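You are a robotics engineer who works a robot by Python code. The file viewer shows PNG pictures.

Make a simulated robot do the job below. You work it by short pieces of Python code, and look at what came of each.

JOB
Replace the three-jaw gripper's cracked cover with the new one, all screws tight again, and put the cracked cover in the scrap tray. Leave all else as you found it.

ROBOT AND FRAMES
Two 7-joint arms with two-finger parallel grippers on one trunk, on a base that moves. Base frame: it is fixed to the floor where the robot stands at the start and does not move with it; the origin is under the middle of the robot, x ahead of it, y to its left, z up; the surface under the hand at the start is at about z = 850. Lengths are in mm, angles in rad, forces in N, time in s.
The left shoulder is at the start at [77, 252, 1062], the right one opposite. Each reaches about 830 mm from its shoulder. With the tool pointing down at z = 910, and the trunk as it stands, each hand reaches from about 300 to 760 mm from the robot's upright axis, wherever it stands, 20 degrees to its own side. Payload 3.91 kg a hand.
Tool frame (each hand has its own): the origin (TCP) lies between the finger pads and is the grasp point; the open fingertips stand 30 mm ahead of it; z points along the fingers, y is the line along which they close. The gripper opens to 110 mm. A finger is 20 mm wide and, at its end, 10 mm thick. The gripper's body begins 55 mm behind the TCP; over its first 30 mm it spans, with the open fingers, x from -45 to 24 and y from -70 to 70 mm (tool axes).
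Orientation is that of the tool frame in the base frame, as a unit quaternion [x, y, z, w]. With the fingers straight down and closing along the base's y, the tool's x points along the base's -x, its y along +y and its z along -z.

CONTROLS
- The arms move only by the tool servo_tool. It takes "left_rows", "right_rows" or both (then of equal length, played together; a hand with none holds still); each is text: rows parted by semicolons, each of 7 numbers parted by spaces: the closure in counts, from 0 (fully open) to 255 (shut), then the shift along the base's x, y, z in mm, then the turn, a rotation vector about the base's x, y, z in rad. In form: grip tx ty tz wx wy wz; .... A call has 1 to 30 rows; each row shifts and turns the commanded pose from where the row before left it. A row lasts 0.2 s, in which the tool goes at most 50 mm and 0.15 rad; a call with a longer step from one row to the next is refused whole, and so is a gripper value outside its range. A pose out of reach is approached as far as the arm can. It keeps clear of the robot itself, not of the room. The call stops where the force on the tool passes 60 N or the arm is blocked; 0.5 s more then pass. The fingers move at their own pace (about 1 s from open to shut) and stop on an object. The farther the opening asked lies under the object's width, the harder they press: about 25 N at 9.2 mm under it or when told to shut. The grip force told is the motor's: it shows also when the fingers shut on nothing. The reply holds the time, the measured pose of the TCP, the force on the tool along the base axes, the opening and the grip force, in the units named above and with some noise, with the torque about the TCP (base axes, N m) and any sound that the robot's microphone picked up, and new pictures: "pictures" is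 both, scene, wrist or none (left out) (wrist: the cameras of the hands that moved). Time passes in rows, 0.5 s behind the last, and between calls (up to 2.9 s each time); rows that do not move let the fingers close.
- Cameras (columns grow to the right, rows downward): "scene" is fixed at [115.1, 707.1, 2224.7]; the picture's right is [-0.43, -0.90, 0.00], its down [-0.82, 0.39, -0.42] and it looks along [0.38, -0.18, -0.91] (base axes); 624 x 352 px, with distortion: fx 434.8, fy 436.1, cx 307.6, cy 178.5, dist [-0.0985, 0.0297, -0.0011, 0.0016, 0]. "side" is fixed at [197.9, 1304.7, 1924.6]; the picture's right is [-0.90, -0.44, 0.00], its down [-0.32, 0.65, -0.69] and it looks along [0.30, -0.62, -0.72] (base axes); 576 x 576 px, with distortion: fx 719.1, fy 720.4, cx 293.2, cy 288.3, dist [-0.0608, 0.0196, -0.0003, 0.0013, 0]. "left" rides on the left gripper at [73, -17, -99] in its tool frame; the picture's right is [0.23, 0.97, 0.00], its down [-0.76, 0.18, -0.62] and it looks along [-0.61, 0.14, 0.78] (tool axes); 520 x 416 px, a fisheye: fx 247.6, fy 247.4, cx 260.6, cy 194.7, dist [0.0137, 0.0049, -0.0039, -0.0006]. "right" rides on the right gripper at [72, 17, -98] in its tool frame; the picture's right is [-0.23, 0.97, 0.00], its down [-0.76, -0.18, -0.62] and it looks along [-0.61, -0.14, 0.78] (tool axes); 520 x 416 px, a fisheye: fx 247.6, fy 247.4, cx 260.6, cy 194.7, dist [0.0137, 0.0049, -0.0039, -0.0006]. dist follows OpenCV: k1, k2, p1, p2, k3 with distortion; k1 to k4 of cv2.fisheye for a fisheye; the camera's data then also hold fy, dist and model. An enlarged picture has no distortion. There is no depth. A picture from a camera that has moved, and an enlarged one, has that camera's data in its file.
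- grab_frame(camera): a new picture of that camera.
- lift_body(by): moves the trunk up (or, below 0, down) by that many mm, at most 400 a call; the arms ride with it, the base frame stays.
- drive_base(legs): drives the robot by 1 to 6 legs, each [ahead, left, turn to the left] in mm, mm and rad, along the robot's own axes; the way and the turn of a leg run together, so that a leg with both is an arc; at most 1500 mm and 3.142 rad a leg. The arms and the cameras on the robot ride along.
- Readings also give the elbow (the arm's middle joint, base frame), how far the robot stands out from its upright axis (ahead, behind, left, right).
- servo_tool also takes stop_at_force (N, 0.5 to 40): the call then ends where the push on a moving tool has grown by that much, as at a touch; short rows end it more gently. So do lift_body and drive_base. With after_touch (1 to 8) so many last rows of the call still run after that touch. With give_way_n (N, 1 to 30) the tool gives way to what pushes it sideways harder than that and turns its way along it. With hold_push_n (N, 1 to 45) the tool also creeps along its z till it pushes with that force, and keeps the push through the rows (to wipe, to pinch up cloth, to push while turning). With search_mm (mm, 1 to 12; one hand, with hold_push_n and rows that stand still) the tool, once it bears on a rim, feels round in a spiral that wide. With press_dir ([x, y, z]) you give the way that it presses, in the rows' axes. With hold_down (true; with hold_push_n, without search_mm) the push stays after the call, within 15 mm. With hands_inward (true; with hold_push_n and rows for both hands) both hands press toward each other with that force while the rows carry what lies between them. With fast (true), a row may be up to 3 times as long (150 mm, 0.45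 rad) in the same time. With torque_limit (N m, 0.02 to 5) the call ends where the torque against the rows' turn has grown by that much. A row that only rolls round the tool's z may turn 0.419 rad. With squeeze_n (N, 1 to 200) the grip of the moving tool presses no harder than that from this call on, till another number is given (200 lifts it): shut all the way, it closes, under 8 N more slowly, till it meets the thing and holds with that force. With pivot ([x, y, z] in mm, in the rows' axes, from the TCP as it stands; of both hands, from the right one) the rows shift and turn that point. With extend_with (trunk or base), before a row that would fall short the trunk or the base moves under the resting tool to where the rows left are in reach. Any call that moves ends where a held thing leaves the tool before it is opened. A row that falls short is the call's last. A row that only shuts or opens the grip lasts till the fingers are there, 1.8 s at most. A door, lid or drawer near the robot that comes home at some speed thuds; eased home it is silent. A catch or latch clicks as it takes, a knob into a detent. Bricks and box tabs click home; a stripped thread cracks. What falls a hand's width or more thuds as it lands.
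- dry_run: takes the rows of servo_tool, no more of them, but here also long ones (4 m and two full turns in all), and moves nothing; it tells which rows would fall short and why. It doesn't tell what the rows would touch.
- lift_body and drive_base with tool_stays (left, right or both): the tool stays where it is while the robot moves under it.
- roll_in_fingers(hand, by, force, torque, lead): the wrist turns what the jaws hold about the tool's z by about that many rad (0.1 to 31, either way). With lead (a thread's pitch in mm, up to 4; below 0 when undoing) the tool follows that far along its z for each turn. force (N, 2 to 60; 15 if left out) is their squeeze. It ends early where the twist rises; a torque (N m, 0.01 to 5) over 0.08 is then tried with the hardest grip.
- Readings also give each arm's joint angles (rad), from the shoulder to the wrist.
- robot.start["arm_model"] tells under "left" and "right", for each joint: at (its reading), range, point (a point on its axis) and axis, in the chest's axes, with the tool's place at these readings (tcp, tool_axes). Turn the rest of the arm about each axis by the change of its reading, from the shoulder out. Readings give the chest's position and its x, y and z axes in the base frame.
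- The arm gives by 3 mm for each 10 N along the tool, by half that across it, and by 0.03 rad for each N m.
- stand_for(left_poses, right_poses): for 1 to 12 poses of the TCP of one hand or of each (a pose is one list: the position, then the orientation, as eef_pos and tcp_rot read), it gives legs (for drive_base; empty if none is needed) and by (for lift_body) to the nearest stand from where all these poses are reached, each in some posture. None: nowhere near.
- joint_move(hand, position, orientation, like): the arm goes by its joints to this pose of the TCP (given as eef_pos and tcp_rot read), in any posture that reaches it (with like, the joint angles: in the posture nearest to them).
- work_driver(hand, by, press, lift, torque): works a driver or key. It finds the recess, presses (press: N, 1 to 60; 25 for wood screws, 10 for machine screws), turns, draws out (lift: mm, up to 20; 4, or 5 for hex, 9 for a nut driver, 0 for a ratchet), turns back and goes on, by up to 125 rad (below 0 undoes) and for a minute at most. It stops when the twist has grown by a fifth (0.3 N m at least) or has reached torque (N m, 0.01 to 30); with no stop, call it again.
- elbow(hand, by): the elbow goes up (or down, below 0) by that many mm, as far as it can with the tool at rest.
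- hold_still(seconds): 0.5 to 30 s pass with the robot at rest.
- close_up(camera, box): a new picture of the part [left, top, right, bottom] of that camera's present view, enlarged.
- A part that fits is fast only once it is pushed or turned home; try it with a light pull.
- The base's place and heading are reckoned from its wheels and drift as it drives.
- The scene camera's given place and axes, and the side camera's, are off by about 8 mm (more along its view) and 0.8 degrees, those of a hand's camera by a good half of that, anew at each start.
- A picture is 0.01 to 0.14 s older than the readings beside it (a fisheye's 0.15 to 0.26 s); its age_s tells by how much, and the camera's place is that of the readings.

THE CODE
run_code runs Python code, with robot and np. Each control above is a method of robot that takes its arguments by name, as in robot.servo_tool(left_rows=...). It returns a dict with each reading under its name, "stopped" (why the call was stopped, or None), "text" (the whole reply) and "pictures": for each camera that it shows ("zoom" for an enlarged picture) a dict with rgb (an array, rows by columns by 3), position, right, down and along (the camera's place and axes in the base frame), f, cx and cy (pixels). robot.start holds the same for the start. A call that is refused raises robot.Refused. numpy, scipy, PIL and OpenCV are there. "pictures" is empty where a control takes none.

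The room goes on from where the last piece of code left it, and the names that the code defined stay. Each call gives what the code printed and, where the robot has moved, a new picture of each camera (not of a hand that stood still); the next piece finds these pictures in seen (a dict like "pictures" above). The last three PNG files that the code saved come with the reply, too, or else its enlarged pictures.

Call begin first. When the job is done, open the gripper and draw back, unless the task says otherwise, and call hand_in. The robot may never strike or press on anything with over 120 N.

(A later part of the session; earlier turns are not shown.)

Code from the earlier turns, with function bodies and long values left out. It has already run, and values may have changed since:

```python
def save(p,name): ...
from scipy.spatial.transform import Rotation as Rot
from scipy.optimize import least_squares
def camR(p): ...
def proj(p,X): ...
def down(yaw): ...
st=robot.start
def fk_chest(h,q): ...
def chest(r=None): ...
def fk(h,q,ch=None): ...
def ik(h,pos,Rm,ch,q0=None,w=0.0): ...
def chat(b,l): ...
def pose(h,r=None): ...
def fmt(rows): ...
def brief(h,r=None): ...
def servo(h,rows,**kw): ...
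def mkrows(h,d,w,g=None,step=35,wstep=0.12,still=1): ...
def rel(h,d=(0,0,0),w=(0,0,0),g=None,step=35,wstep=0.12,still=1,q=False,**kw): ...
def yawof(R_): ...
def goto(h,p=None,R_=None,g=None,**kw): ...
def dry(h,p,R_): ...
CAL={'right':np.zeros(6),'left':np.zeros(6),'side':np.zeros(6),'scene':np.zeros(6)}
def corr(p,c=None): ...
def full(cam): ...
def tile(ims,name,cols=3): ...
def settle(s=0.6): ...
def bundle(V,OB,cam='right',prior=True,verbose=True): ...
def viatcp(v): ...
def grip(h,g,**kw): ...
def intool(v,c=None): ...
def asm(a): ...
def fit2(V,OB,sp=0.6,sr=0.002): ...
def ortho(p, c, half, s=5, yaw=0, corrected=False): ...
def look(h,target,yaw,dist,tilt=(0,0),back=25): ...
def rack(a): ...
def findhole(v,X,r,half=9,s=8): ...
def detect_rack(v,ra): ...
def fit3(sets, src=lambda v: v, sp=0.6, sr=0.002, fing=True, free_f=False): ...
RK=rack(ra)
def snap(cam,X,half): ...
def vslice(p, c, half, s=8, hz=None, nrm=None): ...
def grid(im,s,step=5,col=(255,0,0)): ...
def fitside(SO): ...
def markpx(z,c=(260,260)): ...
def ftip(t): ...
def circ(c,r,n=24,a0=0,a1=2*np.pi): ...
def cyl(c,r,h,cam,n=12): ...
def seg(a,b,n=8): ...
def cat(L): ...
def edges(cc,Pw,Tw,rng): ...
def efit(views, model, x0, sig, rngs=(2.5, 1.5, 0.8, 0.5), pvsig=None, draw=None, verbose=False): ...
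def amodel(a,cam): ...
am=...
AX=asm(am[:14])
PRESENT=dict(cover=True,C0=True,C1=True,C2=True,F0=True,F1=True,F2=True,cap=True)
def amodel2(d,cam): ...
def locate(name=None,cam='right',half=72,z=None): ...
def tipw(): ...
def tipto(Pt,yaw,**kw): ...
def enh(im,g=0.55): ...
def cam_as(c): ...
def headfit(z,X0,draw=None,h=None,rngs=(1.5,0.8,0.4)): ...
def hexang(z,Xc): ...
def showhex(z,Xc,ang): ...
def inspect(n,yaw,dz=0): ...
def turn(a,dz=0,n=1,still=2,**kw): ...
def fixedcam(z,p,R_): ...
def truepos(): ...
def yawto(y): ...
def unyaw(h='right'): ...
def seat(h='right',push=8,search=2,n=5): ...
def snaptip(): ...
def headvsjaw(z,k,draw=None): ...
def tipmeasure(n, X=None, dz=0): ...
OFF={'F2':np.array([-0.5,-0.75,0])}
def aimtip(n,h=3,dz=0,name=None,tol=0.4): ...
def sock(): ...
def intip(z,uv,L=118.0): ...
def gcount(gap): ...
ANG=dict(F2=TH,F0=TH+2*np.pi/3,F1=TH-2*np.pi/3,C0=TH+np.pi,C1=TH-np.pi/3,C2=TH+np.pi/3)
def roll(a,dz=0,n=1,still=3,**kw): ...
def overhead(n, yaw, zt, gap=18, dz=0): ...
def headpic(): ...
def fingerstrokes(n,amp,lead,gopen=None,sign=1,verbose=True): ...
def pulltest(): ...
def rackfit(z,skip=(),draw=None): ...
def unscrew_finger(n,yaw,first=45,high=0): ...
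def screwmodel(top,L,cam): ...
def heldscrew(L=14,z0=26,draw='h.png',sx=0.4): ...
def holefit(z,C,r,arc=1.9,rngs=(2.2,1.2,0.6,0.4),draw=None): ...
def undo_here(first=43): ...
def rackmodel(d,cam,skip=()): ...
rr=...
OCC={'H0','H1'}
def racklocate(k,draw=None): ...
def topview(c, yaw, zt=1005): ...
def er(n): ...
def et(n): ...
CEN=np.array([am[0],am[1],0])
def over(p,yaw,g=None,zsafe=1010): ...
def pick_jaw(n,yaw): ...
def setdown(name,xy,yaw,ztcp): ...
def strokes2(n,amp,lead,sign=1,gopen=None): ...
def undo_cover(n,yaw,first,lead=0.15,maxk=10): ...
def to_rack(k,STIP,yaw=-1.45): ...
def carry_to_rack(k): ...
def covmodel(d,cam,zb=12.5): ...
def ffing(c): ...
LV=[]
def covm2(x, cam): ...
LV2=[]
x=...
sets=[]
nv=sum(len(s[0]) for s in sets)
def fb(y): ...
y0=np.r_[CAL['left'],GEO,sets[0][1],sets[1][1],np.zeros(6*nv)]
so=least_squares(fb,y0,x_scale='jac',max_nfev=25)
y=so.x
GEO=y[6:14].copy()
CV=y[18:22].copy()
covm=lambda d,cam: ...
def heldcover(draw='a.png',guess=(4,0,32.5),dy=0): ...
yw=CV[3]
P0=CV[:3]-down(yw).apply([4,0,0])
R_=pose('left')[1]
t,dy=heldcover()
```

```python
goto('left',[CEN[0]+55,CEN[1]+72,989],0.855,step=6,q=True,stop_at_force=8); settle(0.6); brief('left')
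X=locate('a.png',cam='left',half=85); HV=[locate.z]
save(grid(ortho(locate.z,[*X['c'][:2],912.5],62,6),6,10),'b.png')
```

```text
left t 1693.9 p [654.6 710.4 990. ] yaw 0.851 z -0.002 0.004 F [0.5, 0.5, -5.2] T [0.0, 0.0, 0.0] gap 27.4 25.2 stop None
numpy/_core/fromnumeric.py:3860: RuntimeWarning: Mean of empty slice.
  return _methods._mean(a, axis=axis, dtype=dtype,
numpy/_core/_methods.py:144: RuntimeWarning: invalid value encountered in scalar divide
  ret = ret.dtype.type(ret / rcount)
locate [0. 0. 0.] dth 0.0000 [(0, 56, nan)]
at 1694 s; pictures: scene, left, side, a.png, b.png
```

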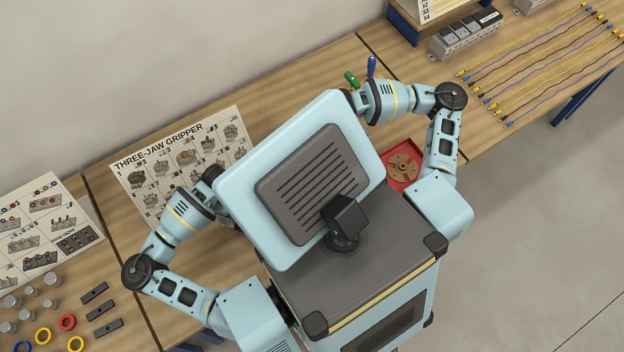

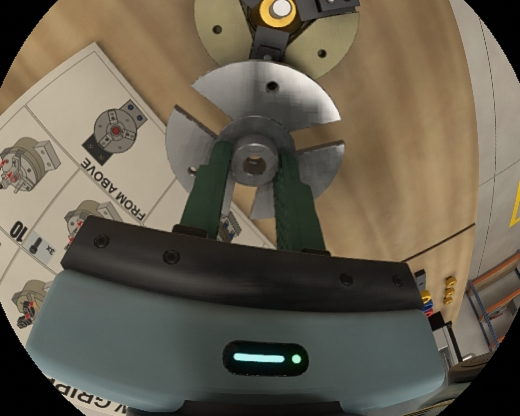

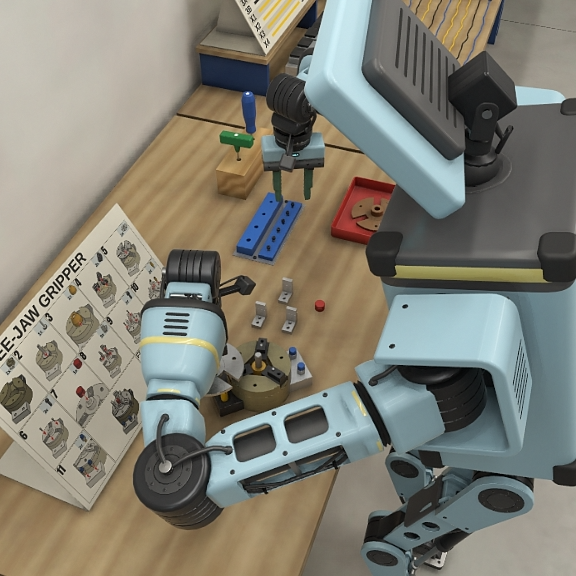

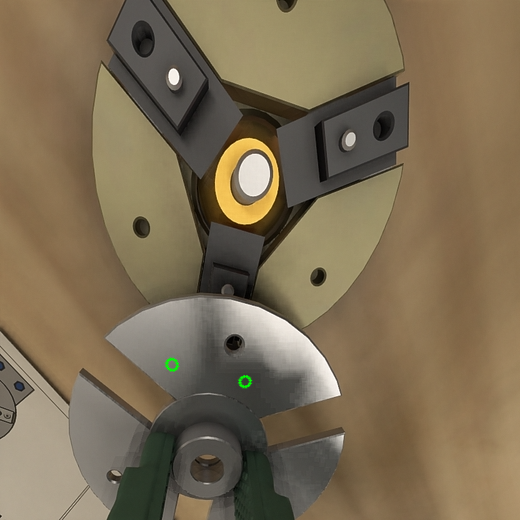

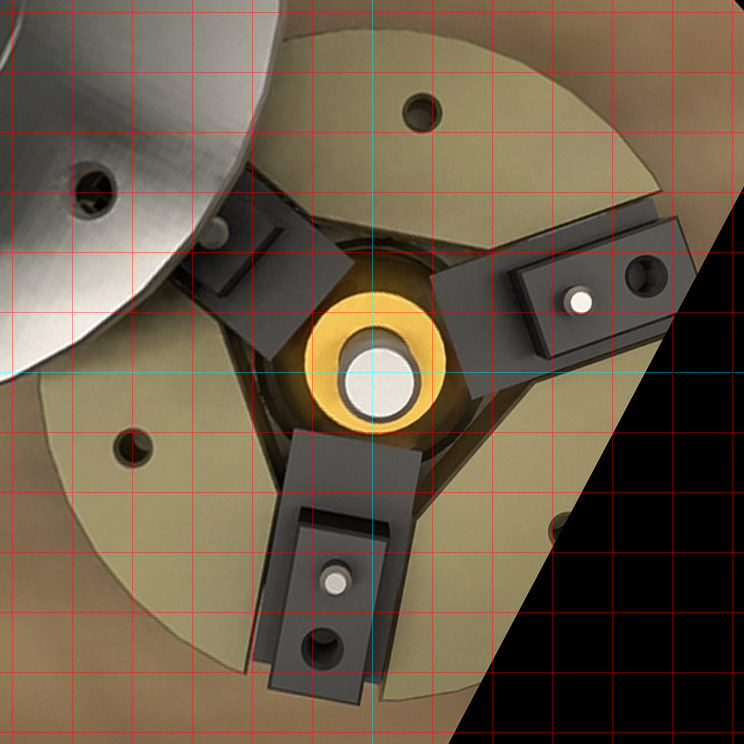

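```python
def housing(d,cam,rod=True):
    c=np.array([d[0],d[1],d[2]]); L=[]
    for k in range(3):
        b=d[3]+k*2*np.pi/3; e1=np.array([np.cos(b),np.sin(b),0])
        L+=[circ(c,d[4],16,b+0.28,b+2*np.pi/3-0.28),circ(c-43*e1,d[5],16)]
    if rod: L+=[circ(c+[0,0,d[6]],d[7],24)]
    return cat(L)
hd=efit(HV,housing,[CEN[0]+1,CEN[1],912.5,0.855,56.6,3.2,27.5,4.9],[3,3,1.5,0.02,0.5,0.3,1.5,0.5],rngs=(2.5,1.5,0.8,0.4),draw='a.png'); print(hd,'%.4f'%hd[3],efit.info)
goto('left',[CEN[0]+35,CEN[1]+42,989],0.855,step=6,q=True,stop_at_force=8); settle(0.6); brief('left')
z=snap('left',[*CEN[:2],915],70); HV.append(z)
hd2=efit([z],housing,hd,[3,3,1.0,0.02,0.1,0.1,0.3,0.1],rngs=(2.5,1.5,0.8,0.4),draw='b.png'); print(hd2,'%.4f'%hd2[3],efit.info)
t,dy=heldcover('c.png',guess=(3.7,-0.2,33.7))
```

```text
[597.75 638.29 910.9    0.86  56.26   3.29  28.34   4.86] 0.8583 [(87, 120, 0.04)]
left t 1696.4 p [628.9 680.5 990.1] yaw 0.860 z -0.004 -0.006 F [0.0, -0.8, -5.0] T [0.02, -0.02, 0.0] gap 27.4 25.4 stop None
[597.18 637.96 907.63   0.86  56.22   3.2   28.24   4.84] 0.8612 [(25, 120, 0.17)]
cover in tool [ 3.49 -0.2  33.79] dyaw -0.0009 [(89, 178, 0.12)]
at 1696 s; pictures: scene, left, side, a.png, b.png, c.png
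```

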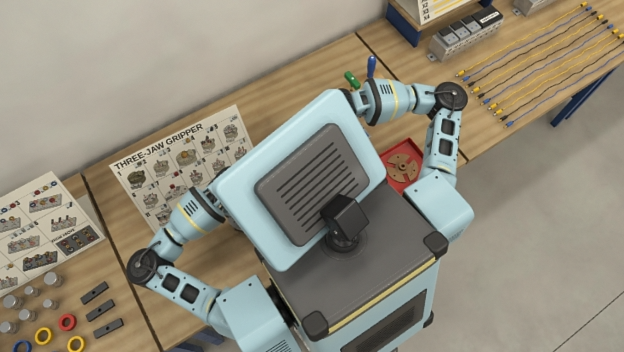

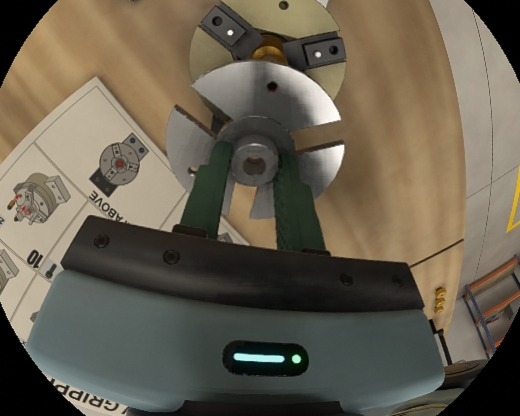

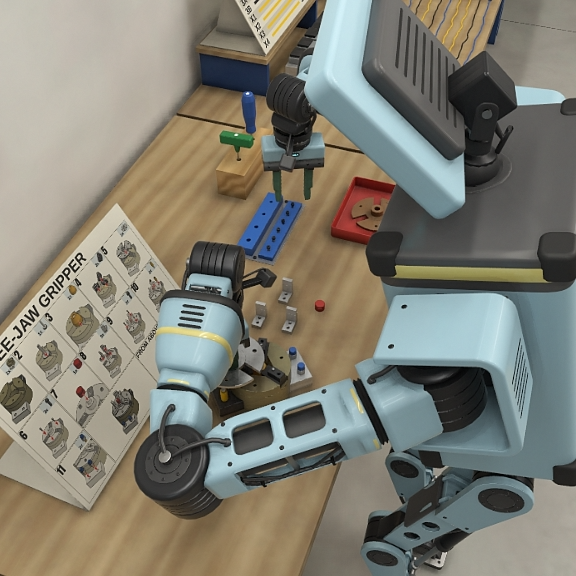

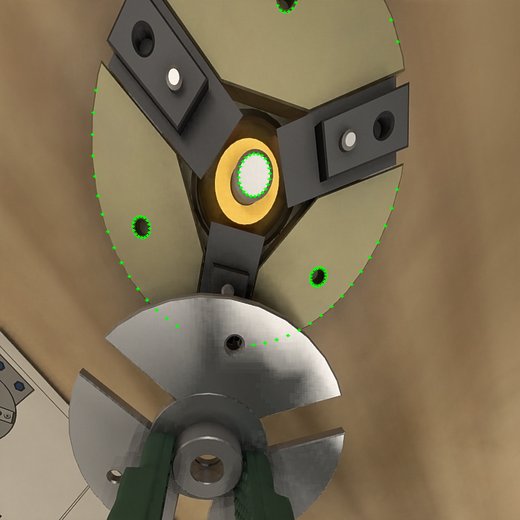

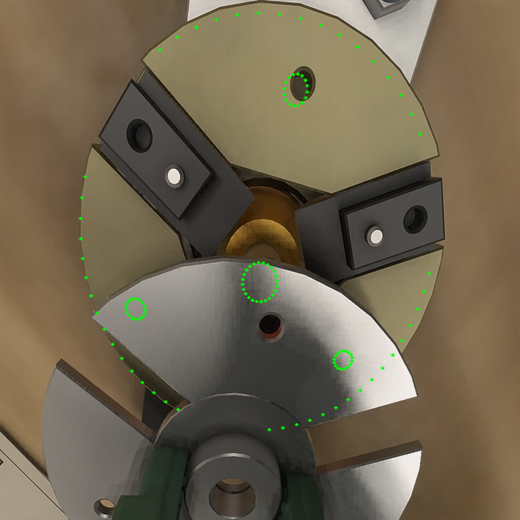

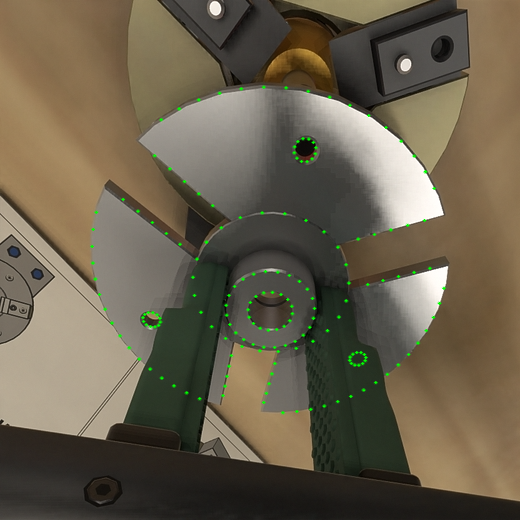

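```python
from scipy.optimize import least_squares
def hous2(d,cam):
    c=np.array([d[0],d[1],d[2]]); L=[]
    a=am[:14].copy(); a[0],a[1],a[2]=d[0],d[1],d[3]-ANG['F2']+am[2]; Xa=asm(a)
    for k in range(3):
        b=d[3]+k*2*np.pi/3; e1=np.array([np.cos(b),np.sin(b),0]); e2=np.array([-np.sin(b),np.cos(b),0])
        L+=[circ(c,56.4,24,b+0.28,b+2*np.pi/3-0.28),circ(c-43*e1,3.27,16)]
    L+=[circ(c+[0,0,28.2],4.86,24)]
    L+=[circ(Xa[n]+[0,0,d[2]-912.5],am[19],16) for n in('B0','B1')]
    return cat(L)
def vismask(P_,cam,t=(3.5,-0.2,33.8)):
    p,R_=pose('left'); c=p+R_.apply(t); ok=np.ones(len(P_),bool)
    for dz in (0,-5):
        s=(c[2]+dz-cam[2])/(P_[:,2]-cam[2]); Q=cam+(P_-cam)*s[:,None]; ok&=np.linalg.norm((Q-c)[:,:2],axis=1)>58.5
    return ok
def fith(z,x0,draw=None,zs=1.0):
    cam=corr(z)['position']; best=None
    for dx,dy_ in [(0,0),(2.5,0),(-2.5,0),(0,2.5),(0,-2.5)]:
        x_=np.array(x0,float)+[dx,dy_,0,0]
        for rg in ((2.5,1.5),(0.8,0.4)):
            m=vismask(hous2(x_,cam)[0],cam); x_=efit([z],lambda d,c:tuple(a[m] for a in hous2(d,c)),np.r_[x_[:2],x0[2],x_[3]],[3,3,zs,0.01],rngs=rg,draw=None)
        if best is None or efit.info[0][0]>best[0]: best=(efit.info[0][0],x_)
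    x_=best[1]; m=vismask(hous2(x_,cam)[0],cam); x_=efit([z],lambda d,c:tuple(a[m] for a in hous2(d,c)),x_,[3,3,zs,0.01],rngs=(0.5,),draw=draw)
    print('housing',x_,'%.4f'%x_[3],efit.info); return x_
h2=fith(HV[1],[*CEN[:2],911.5,0.857],'a.png')
p,R_=pose('left'); c=p+R_.apply(t); e=h2[:2]-c[:2]; print('e',e)
rel('left',[e[0],e[1],-3],step=5,q=True,stop_at_force=6); settle(0.6); brief('left')
z=snap('left',[*CEN[:2],925],88); HV.append(z)
h3=fith(z,h2,'b.png'); p,R_=pose('left'); c0=p+R_.apply(t)
d=efit([z],covm,[*c0,yawof(R_)],[3,3,1,0.03],rngs=(1.5,0.8,0.5),draw='c.png'); print('cover',d,'%.4f'%d[3],efit.info,'e',h3-d)
```

```text
housing [595.31 637.48 911.24   0.86] 0.8585 [(36, 90, 0.11)]
e [-31.34 -40.03]
left t 1699.8 p [600.3 641.7 986.7] yaw 0.862 z -0.000 -0.004 F [-1.1, -0.5, -4.7] T [0.02, -0.02, 0.03] gap 27.4 24.9 stop None
housing [596.69 639.21 909.32   0.86] 0.8599 [(26, 51, 0.12)]
cover [598.19 638.82 952.8    0.86] 0.8619 [(100, 178, 0.1)] e [ -1.51   0.39 -43.48  -0.  ]
at 1700 s; pictures: scene, left, side, a.png, b.png, c.png
```

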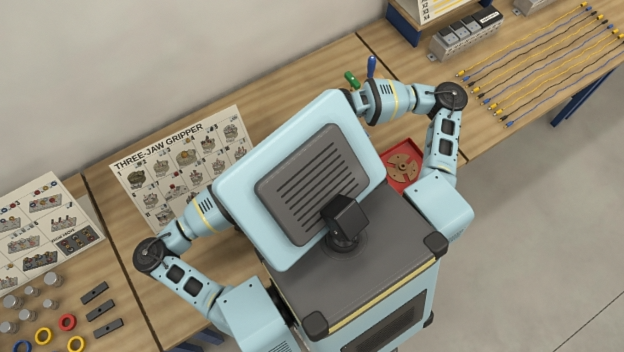

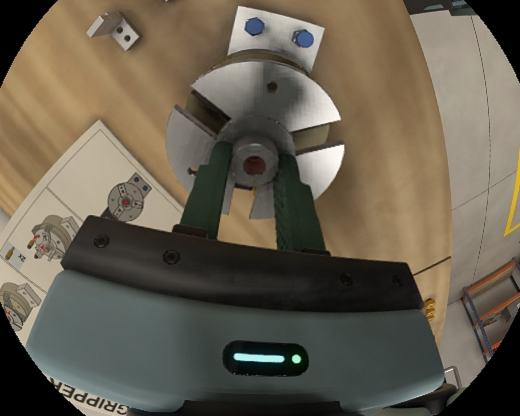

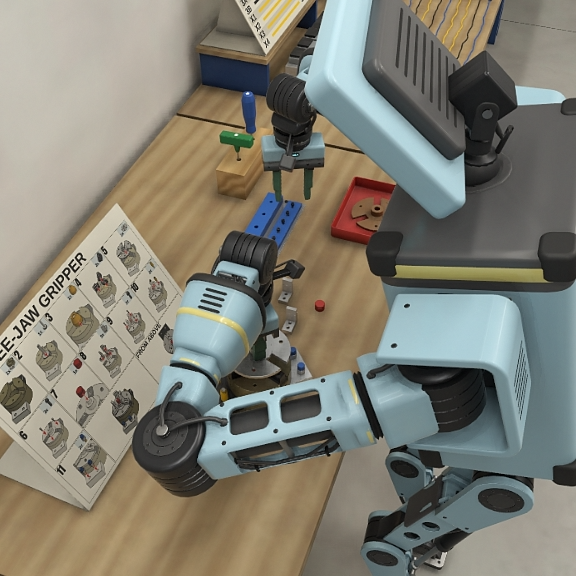

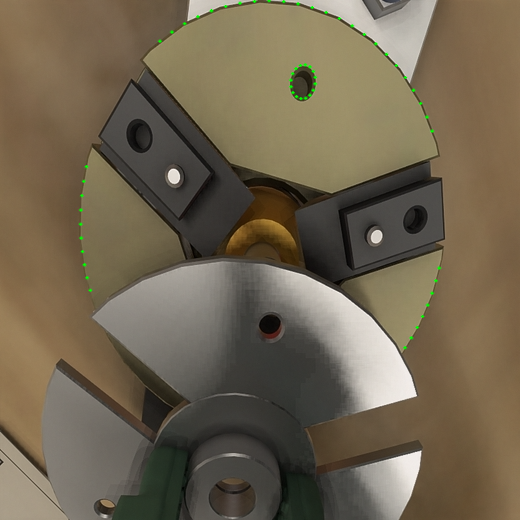

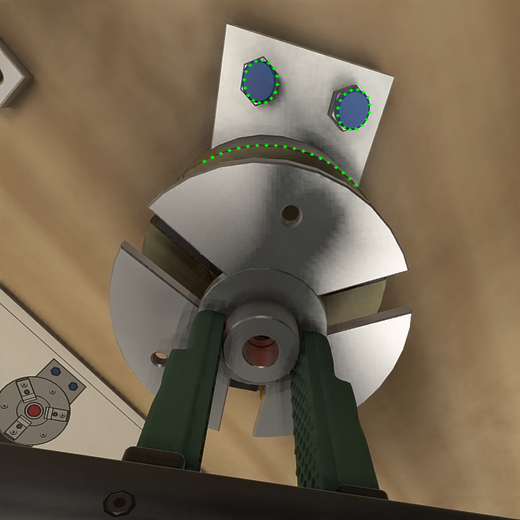

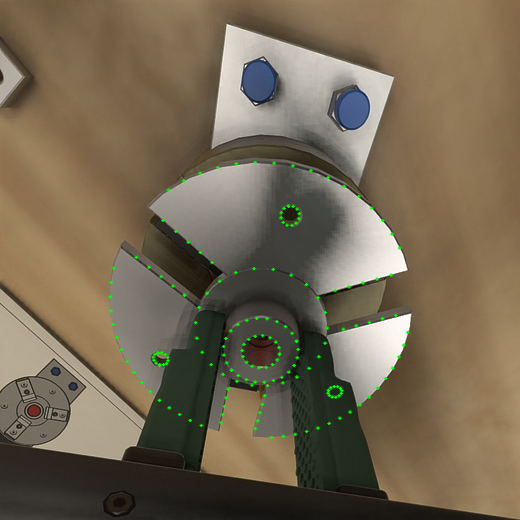

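```python
e=h3-d
rel('left',[e[0],e[1],-4],[0,0,-0.003],step=2,q=True,stop_at_force=3); settle(0.6)
def covoff(draws=('b.png','c.png'),zh=911):
    z=snap('left',[*CEN[:2],925],88); p,R_=pose('left'); c0=p+R_.apply(t)
    h=fith(z,[c0[0],c0[1],zh,0.858],draws[0]); d=efit([z],covm,[*c0,yawof(R_)],[3,3,1,0.03],rngs=(1.5,0.8,0.5),draw=draws[1])
    print('cover',d,'%.4f'%d[3],efit.info,'in tool',R_.inv().apply(d[:3]-p),'e',h[:3]-d[:3],'%.4f'%(h[3]-d[3])); return h-d
e=covoff()
if np.hypot(*e[:2])>0.35: rel('left',[e[0],e[1],0],q=True,still=2)
r=rel('left',[0,0,-14],step=0.8,stop_at_force=3,still=0); settle(0.6); brief('left'); e=covoff()
```

```text
housing [596.34 637.3  911.16   0.85] 0.8502 [(29, 45, 0.11)]
cover [595.55 637.31 948.97   0.86] 0.8609 [(98, 178, 0.13)] in tool [ 3.48 -0.15 33.84] e [  0.8   -0.   -37.81] -0.0107
left t 1706.2 p [598.6 642.1 967.7] yaw 0.862 z -0.000 -0.004 F [0.2, 0.0, -4.8] T [0.01, -0.02, 0.03] gap 27.4 25.0 stop None
   > left joints allow a turn about the tool's z of: [5.411, -0.698]
left t 1706.8 p [598.6 642.2 967.8] yaw 0.862 z -0.000 -0.004 F [0.2, 1.2, -4.6] T [0.03, -0.02, -0.02] gap 27.4 24.8 stop None
housing [597.01 638.26 912.28   0.85] 0.8482 [(26, 43, 0.08)]
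cover [596.56 639.28 933.93   0.86] 0.8608 [(93, 178, 0.17)] in tool [ 3.43 -0.26 33.88] e [  0.45  -1.02 -21.66] -0.0126
at 1707 s; pictures: scene, left, side, b.png, c.png
```

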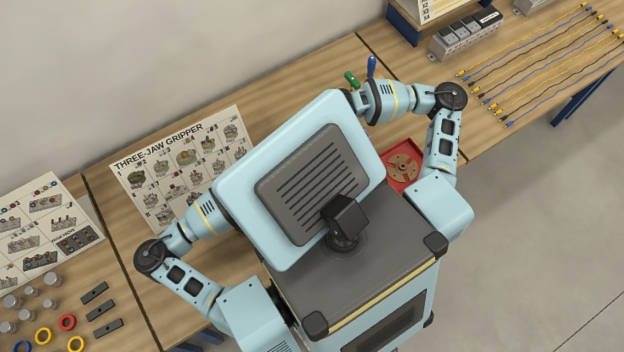

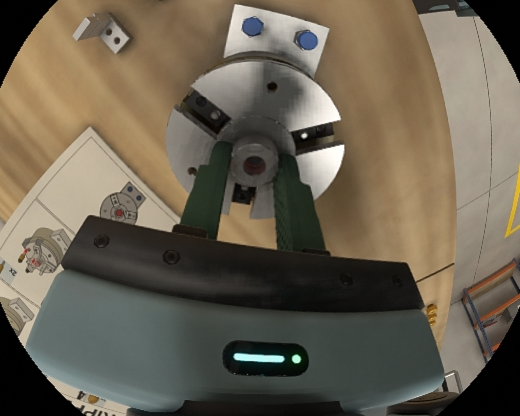

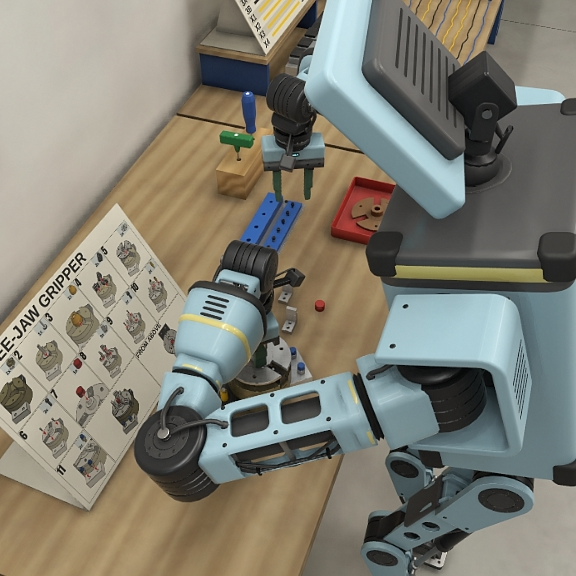

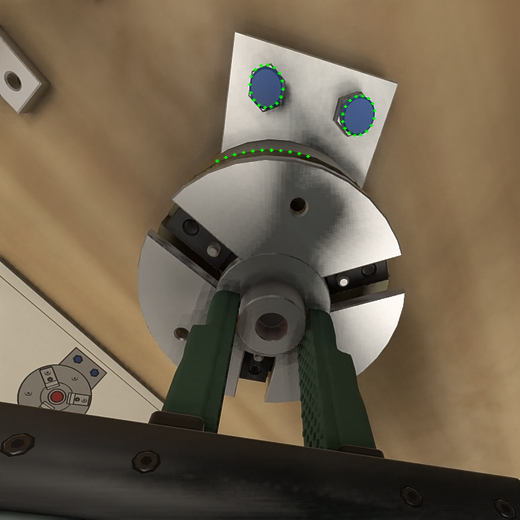

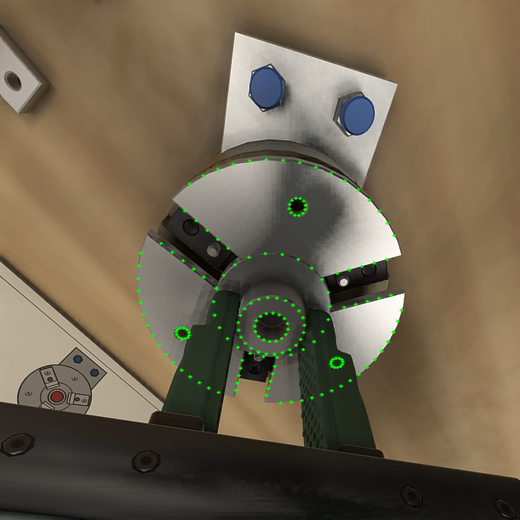

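```python
z=snap('left',[*CEN[:2],928],62); p,R_=pose('left'); c0=p+R_.apply(t)
d=efit([z],covm,[*c0,yawof(R_)],[3,3,1,0.03],rngs=(1.5,0.8,0.5)); print(d,efit.info)
ims=[]
for k in range(3):
    b=d[3]+k*2*np.pi/3; e1=np.array([np.cos(b),np.sin(b),0])
    ims.append(grid(enh(ortho(z,np.r_[d[:2],d[2]-7]+40*e1,16,12,yaw=b)),12,2.5))
for k in range(3):
    b=d[3]+k*2*np.pi/3; e1=np.array([np.cos(b),np.sin(b),0])
    ims.append(grid(enh(ortho(z,np.r_[d[:2],d[2]-12]+40*e1,16,12,yaw=b)),12,2.5))
tile(ims,'a.png')
```

```text
[596.51 639.39 933.87   0.86] [(103, 178, 0.11)]
at 1707 s; pictures: a.png
```

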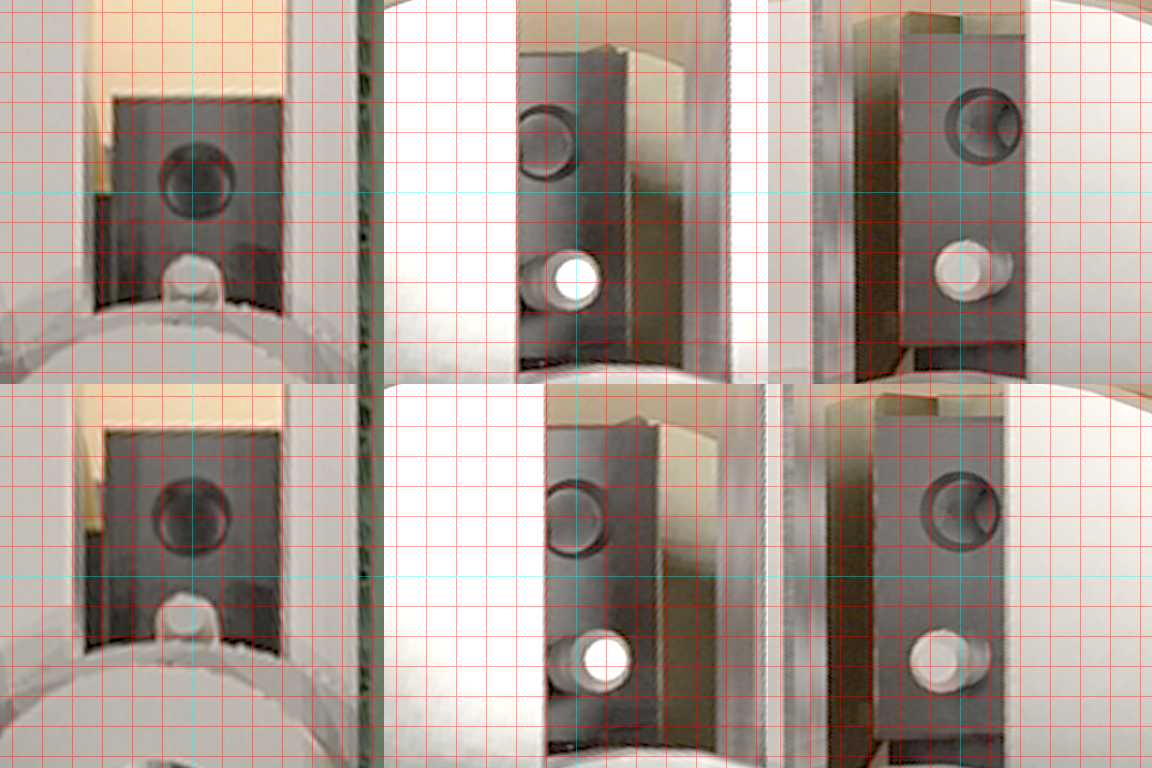

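```python
z0=pose('left')[0][2]
r=rel('left',[0,0,-21],step=0.7,stop_at_force=7,still=0); settle(0.6); brief('left'); print('went',z0-pose('left')[0][2])
z=snap('left',[*CEN[:2],918],62); p,R_=pose('left'); c0=p+R_.apply(t)
d=efit([z],covm,[*c0,yawof(R_)],[3,3,1,0.03],rngs=(1.5,0.8,0.5),draw='b.png'); print(d,efit.info,R_.inv().apply(d[:3]-p))
def slotpics(z,d,dzs=(9.5,4.5)):
    ims=[]
    for dz in dzs:
        for k in range(3):
            b=d[3]+k*2*np.pi/3; e1=np.array([np.cos(b),np.sin(b),0])
            ims.append(grid(enh(ortho(z,np.r_[d[:2],d[2]+dz]+40*e1,16,12,yaw=b)),12,2.5))
    return ims
tile(slotpics(z,d),'a.png'); save(snap('side',[*CEN[:2],915],75),'c.png')
```

```text
left t 1713.6 p [597.9 641.7 950.3] yaw 0.862 z -0.001 -0.003 F [-0.4, -0.2, -2.7] T [0.05, 0.08, 0.01] gap 27.4 24.9 stop stopped in row 30 (left hand): the force on the tool changed by as much as was asked; the commanded pose now lies on the row's line, as far along as the tool got
   > left joints allow a turn about the tool's z of: [5.411, -0.698]
   > stopped in row 30 (left hand): the force on the tool changed by as much as was asked; the commanded pose now lies on the row's line, as far along as the tool got
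left t 1714.2 p [597.9 641.8 950.3] yaw 0.862 z -0.001 -0.003 F [0.2, 0.3, -3.4] T [0.01, 0.08, 0.05] gap 27.4 25.1 stop None
went 17.5
[595.52 638.58 917.     0.86] [(91, 178, 0.11)] [ 3.91 -0.25 33.31]
at 1714 s; pictures: scene, left, side, b.png, a.png, c.png
```

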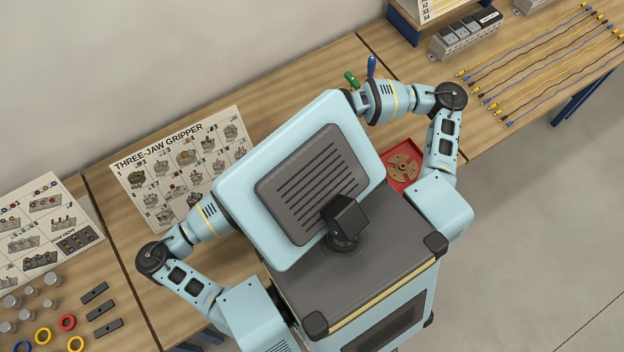

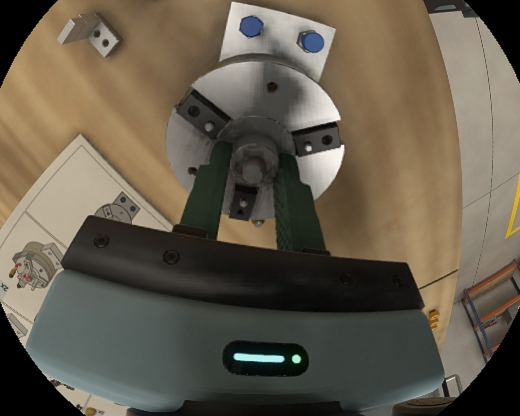

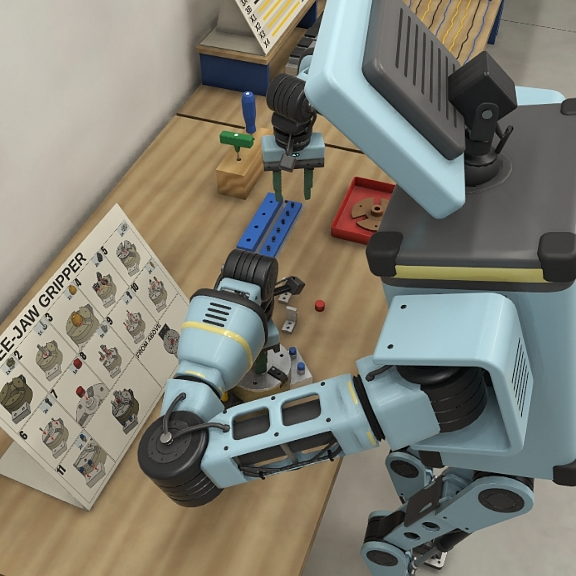

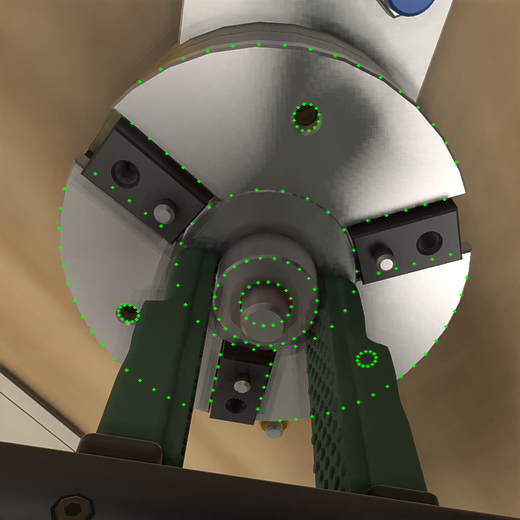

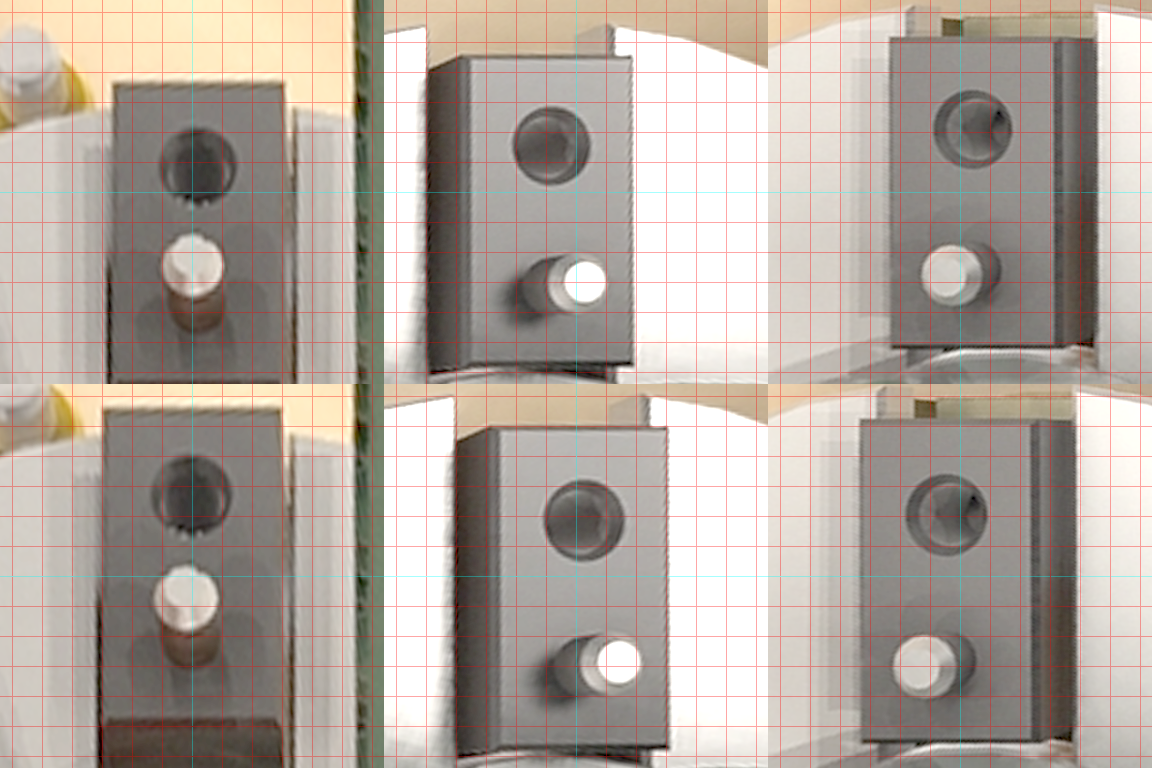

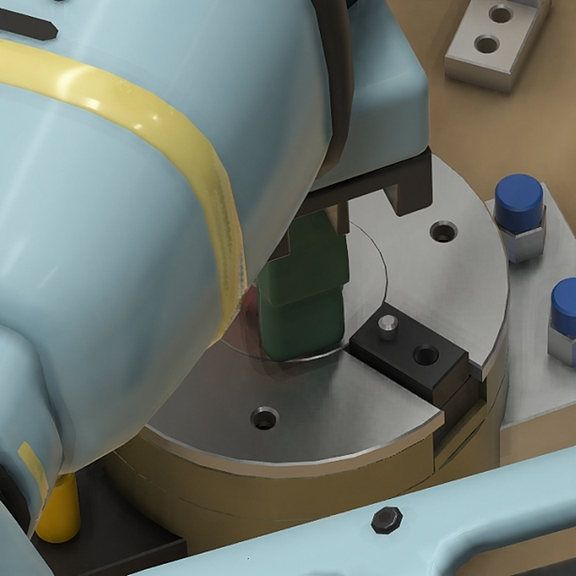

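```python
z0=pose('left')[0][2]
r=servo('left',[[255,0,0,0,0,0,0]]*6,hold_push_n=10); brief('left'); print('sank',z0-pose('left')[0][2])
rel('left',[0,0,z0-pose('left')[0][2]+0.3],q=True,step=1,still=2); brief('left')
grip('left',gcount(32)); settle(0.5); brief('left')
rel('left',[0,0,14],step=2,stop_at_force=4,q=True); rel('left',[0,0,40],step=10,q=True); settle(0.5)
z=snap('left',[*CEN[:2],918],66); save(z,'a.png')
goto('left',[560,850,1050],0.87,q=True); goto('left',[500,1000,1050],0.9,q=True); goto('left',[415,1130,1130],0.9,g=0)
save(snap('side',[*CEN[:2],915],75),'c.png')
```

```text
left t 1715.5 p [597.9 641.8 950.3] yaw 0.862 z -0.003 -0.003 F [-0.6, 1.6, 4.0] T [0.09, 0.1, 0.04] gap 27.4 24.9 stop None
   > left joints allow a turn about the tool's z of: [5.411, -0.698]
sank 0.0
left t 1716.2 p [597.9 641.8 950.3] yaw 0.862 z -0.003 -0.003 F [-1.2, 1.4, 4.0] T [0.09, 0.1, 0.03] gap 27.4 25.0 stop None
   > left joints allow a turn about the tool's z of: [5.411, -0.698]
left t 1717.9 p [598.  641.9 950.3] yaw 0.862 z -0.003 -0.003 F [-0.1, -0.5, -0.9] T [0.01, 0.0, -0.02] gap 32.0 0.0 stop None
left t 1726.7 p [ 416.9 1128.4 1131.3] yaw 0.902 z -0.000 -0.004 F [0.1, 0.5, -0.3] T [0.0, 0.0, 0.02] gap 110.0 0.1 stop None
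   > left joints allow a turn about the tool's z of: [3.665, -2.269]
at 1727 s; pictures: scene, left, side, a.png, c.png
```

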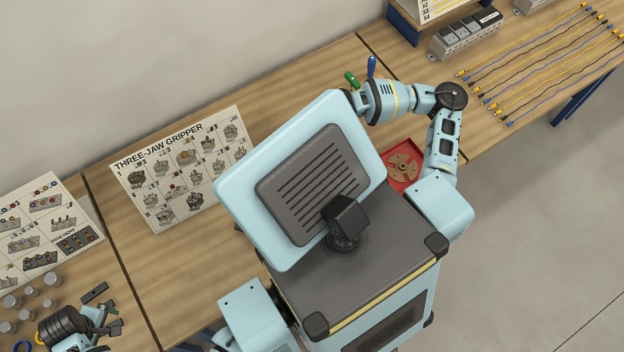

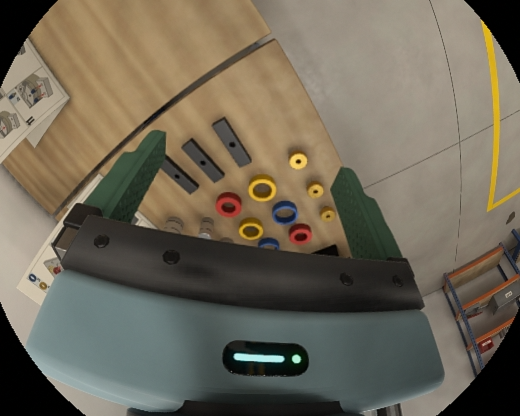

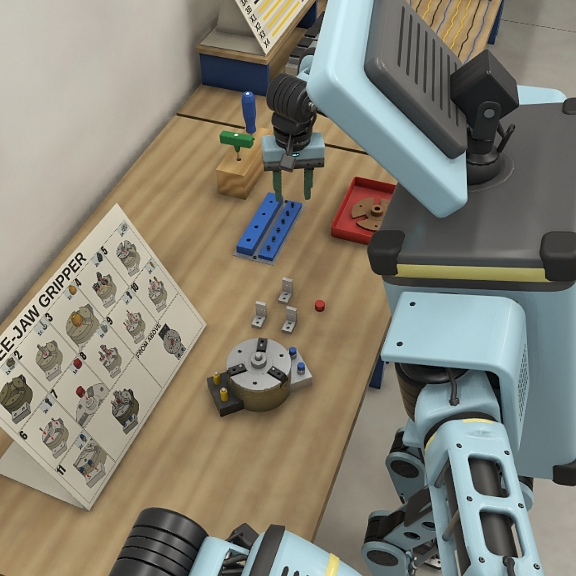

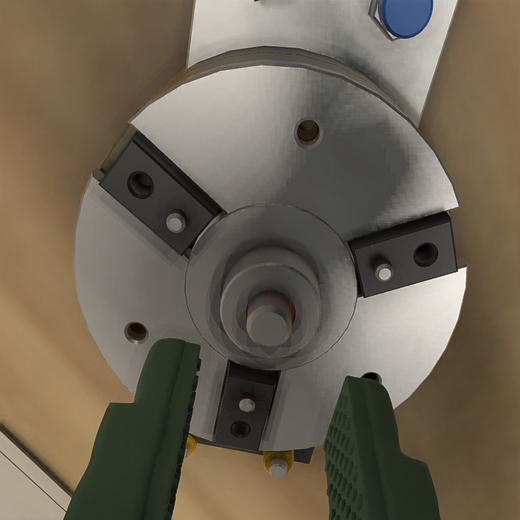

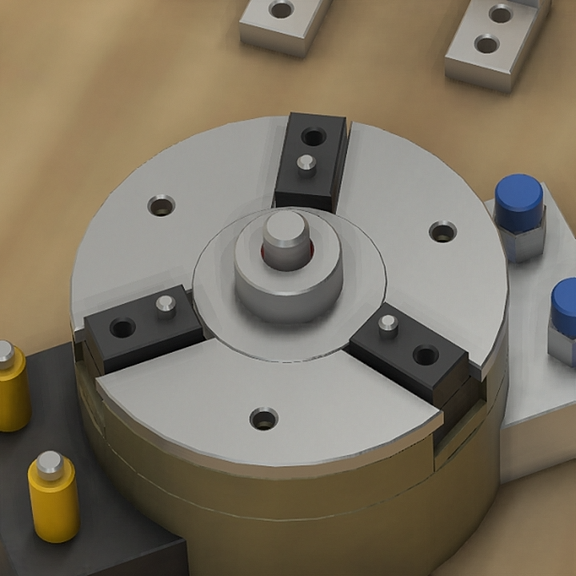

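```python
PRESENT['cover']=True
print(rr, RK['H3'], AX, OFF if 'OFF' in globals() else None)
def overscrew(k,yaw=-1.45):
    over(RK[k],yaw,g=gcount(17),zsafe=1000); goto('right',[RK[k][0],RK[k][1],908],yaw,q=True,stop_at_force=None) if False else None
    goto('right',[RK[k][0],RK[k][1],930],yaw,q=True); goto('right',[RK[k][0],RK[k][1],908],yaw,q=True,stop_at_force=4); settle(0.5)
    C=racklocate(k); z=snap('right',C+[0,0,7],14); H=headfit(z,C+[0,0,11.1],rngs=(2.5,1.5,0.8,0.4),draw='a.png'); print('head-hole',H-C,efit.info,'tcp',pose('right')[0]-C); return C,H,z
C,H,z=overscrew('H3')
save(snap('side',RK['H4']+[0,0,5],50),'b.png')
```

```text
[ 0.   -0.    0.   -0.    2.9   4.58  3.53] [748.66 236.46 860.36] {'F2': array([626.18, 672.71, 936.75]), 'F0': array([552.43, 647.37, 936.75]), 'F1': array([611.25, 596.17, 936.75]), 'C0': array([568.37, 606.29, 921.81]), 'C1': array([638.86, 630.51, 921.81]), 'C2': array([582.64, 679.44, 921.81]), 'cap': array([596.62, 638.75, 947.47]), 'B0': array([534.34, 596.15, 896.69]), 'B1': array([563.01, 571.19, 896.69]), 'S0': array([630.22, 706.31, 904.55]), 'S1': array([658.9 , 681.35, 904.55])} {'F2': array([0., 0., 0.])}
rack [-0.   -1.26  0.19  0.  ] [(56, 80, 0.02)]
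head-hole [ 0.13  0.58 11.1 ] [(31, 32, 0.04)] tcp [ 0.01 -0.6  49.36]
at 1731 s; pictures: scene, right, side, a.png, b.png
```

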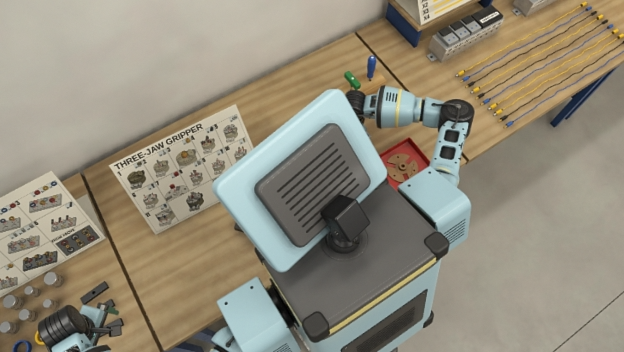

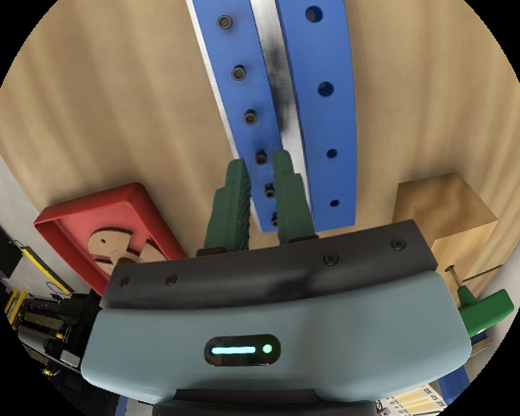

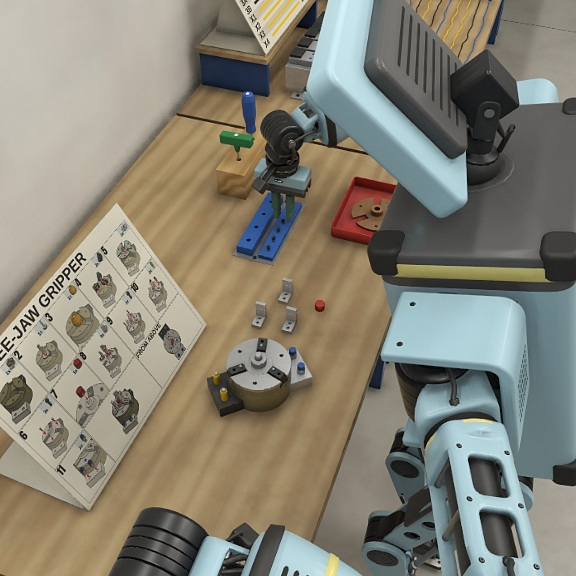

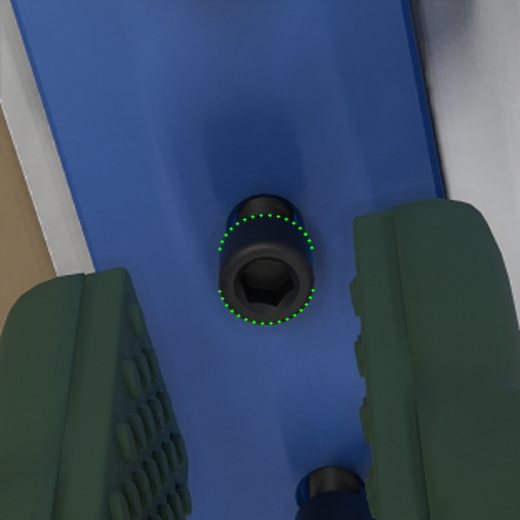

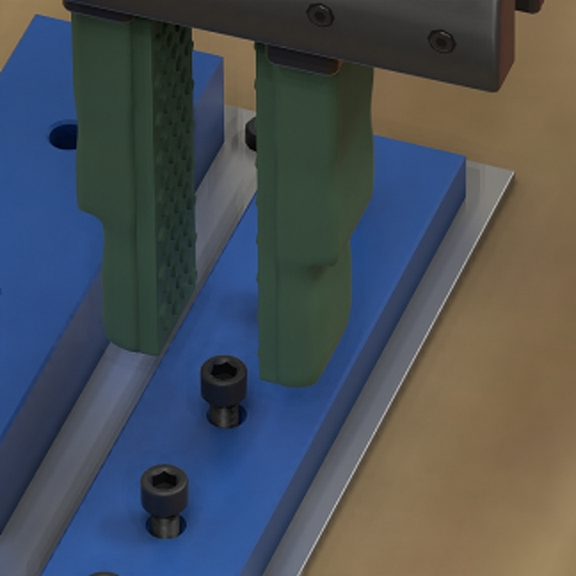

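```python
def takescrew(k,C,H):
    p=pose('right')[0]; tgt=np.r_[(H[:2]*0.6+C[:2]*0.4),C[2]+34.5]; e=tgt-p
    rel('right',[e[0],e[1],0],g=gcount(15),q=True); r=rel('right',[0,0,e[2]],step=3,stop_at_force=4,q=True); assert not r['stopped']
    grip('right',255); settle(0.5); brief('right')
    r=rel('right',[0,0,13],step=2,stop_at_force=6,q=True); assert not r['stopped']; OCC.discard(k)
    rel('right',[0,0,25],step=12,q=True); settle(0.5); assert st['right_finger_gap']>6.5
    return heldscrew(14.8,23.5,'a.png')
STIP=takescrew('H3',C,H); print(STIP); brief('right')
def screw_over(n,yaw,STIP,ztop):
    R_=down(yaw); P_=np.r_[AX[n][:2],ztop]
    over(P_-R_.apply(STIP),yaw,zsafe=1015); goto('right',P_+[0,0,14]-R_.apply(STIP),yaw,q=True,step=15,stop_at_force=None) if False else goto('right',P_+[0,0,14]-R_.apply(STIP),yaw,q=True,step=15)
    settle(0.5); X=locate('b.png'); return X
X=screw_over('C2',-1.3,STIP,917.5); brief('right')
```

```text
right t 1734.8 p [749.8 237.  894.2] yaw -1.446 z 0.000 0.000 F [0.3, -0.3, -0.6] T [-0.01, 0.01, -0.03] gap 7.0 24.8 stop None
held screw [-0.14 -0.47 21.92 14.63] [(31, 40, 0.06)]
[-0.14 -0.47 41.54]
right t 1738.1 p [749.7 237.9 932.8] yaw -1.446 z 0.000 0.000 F [-0.2, 0.6, 0.2] T [0.02, 0.01, 0.04] gap 7.0 24.6 stop None
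locate [-1.56  0.73 -1.08] dth 0.0121 [(76, 128, 0.07)]
right t 1744.8 p [582.6 680.3 972. ] yaw -1.300 z 0.002 0.003 F [-0.3, -0.5, 0.2] T [-0.02, 0.04, 0.0] gap 7.0 24.6 stop None
at 1745 s; pictures: scene, right, side, a.png, b.png
```

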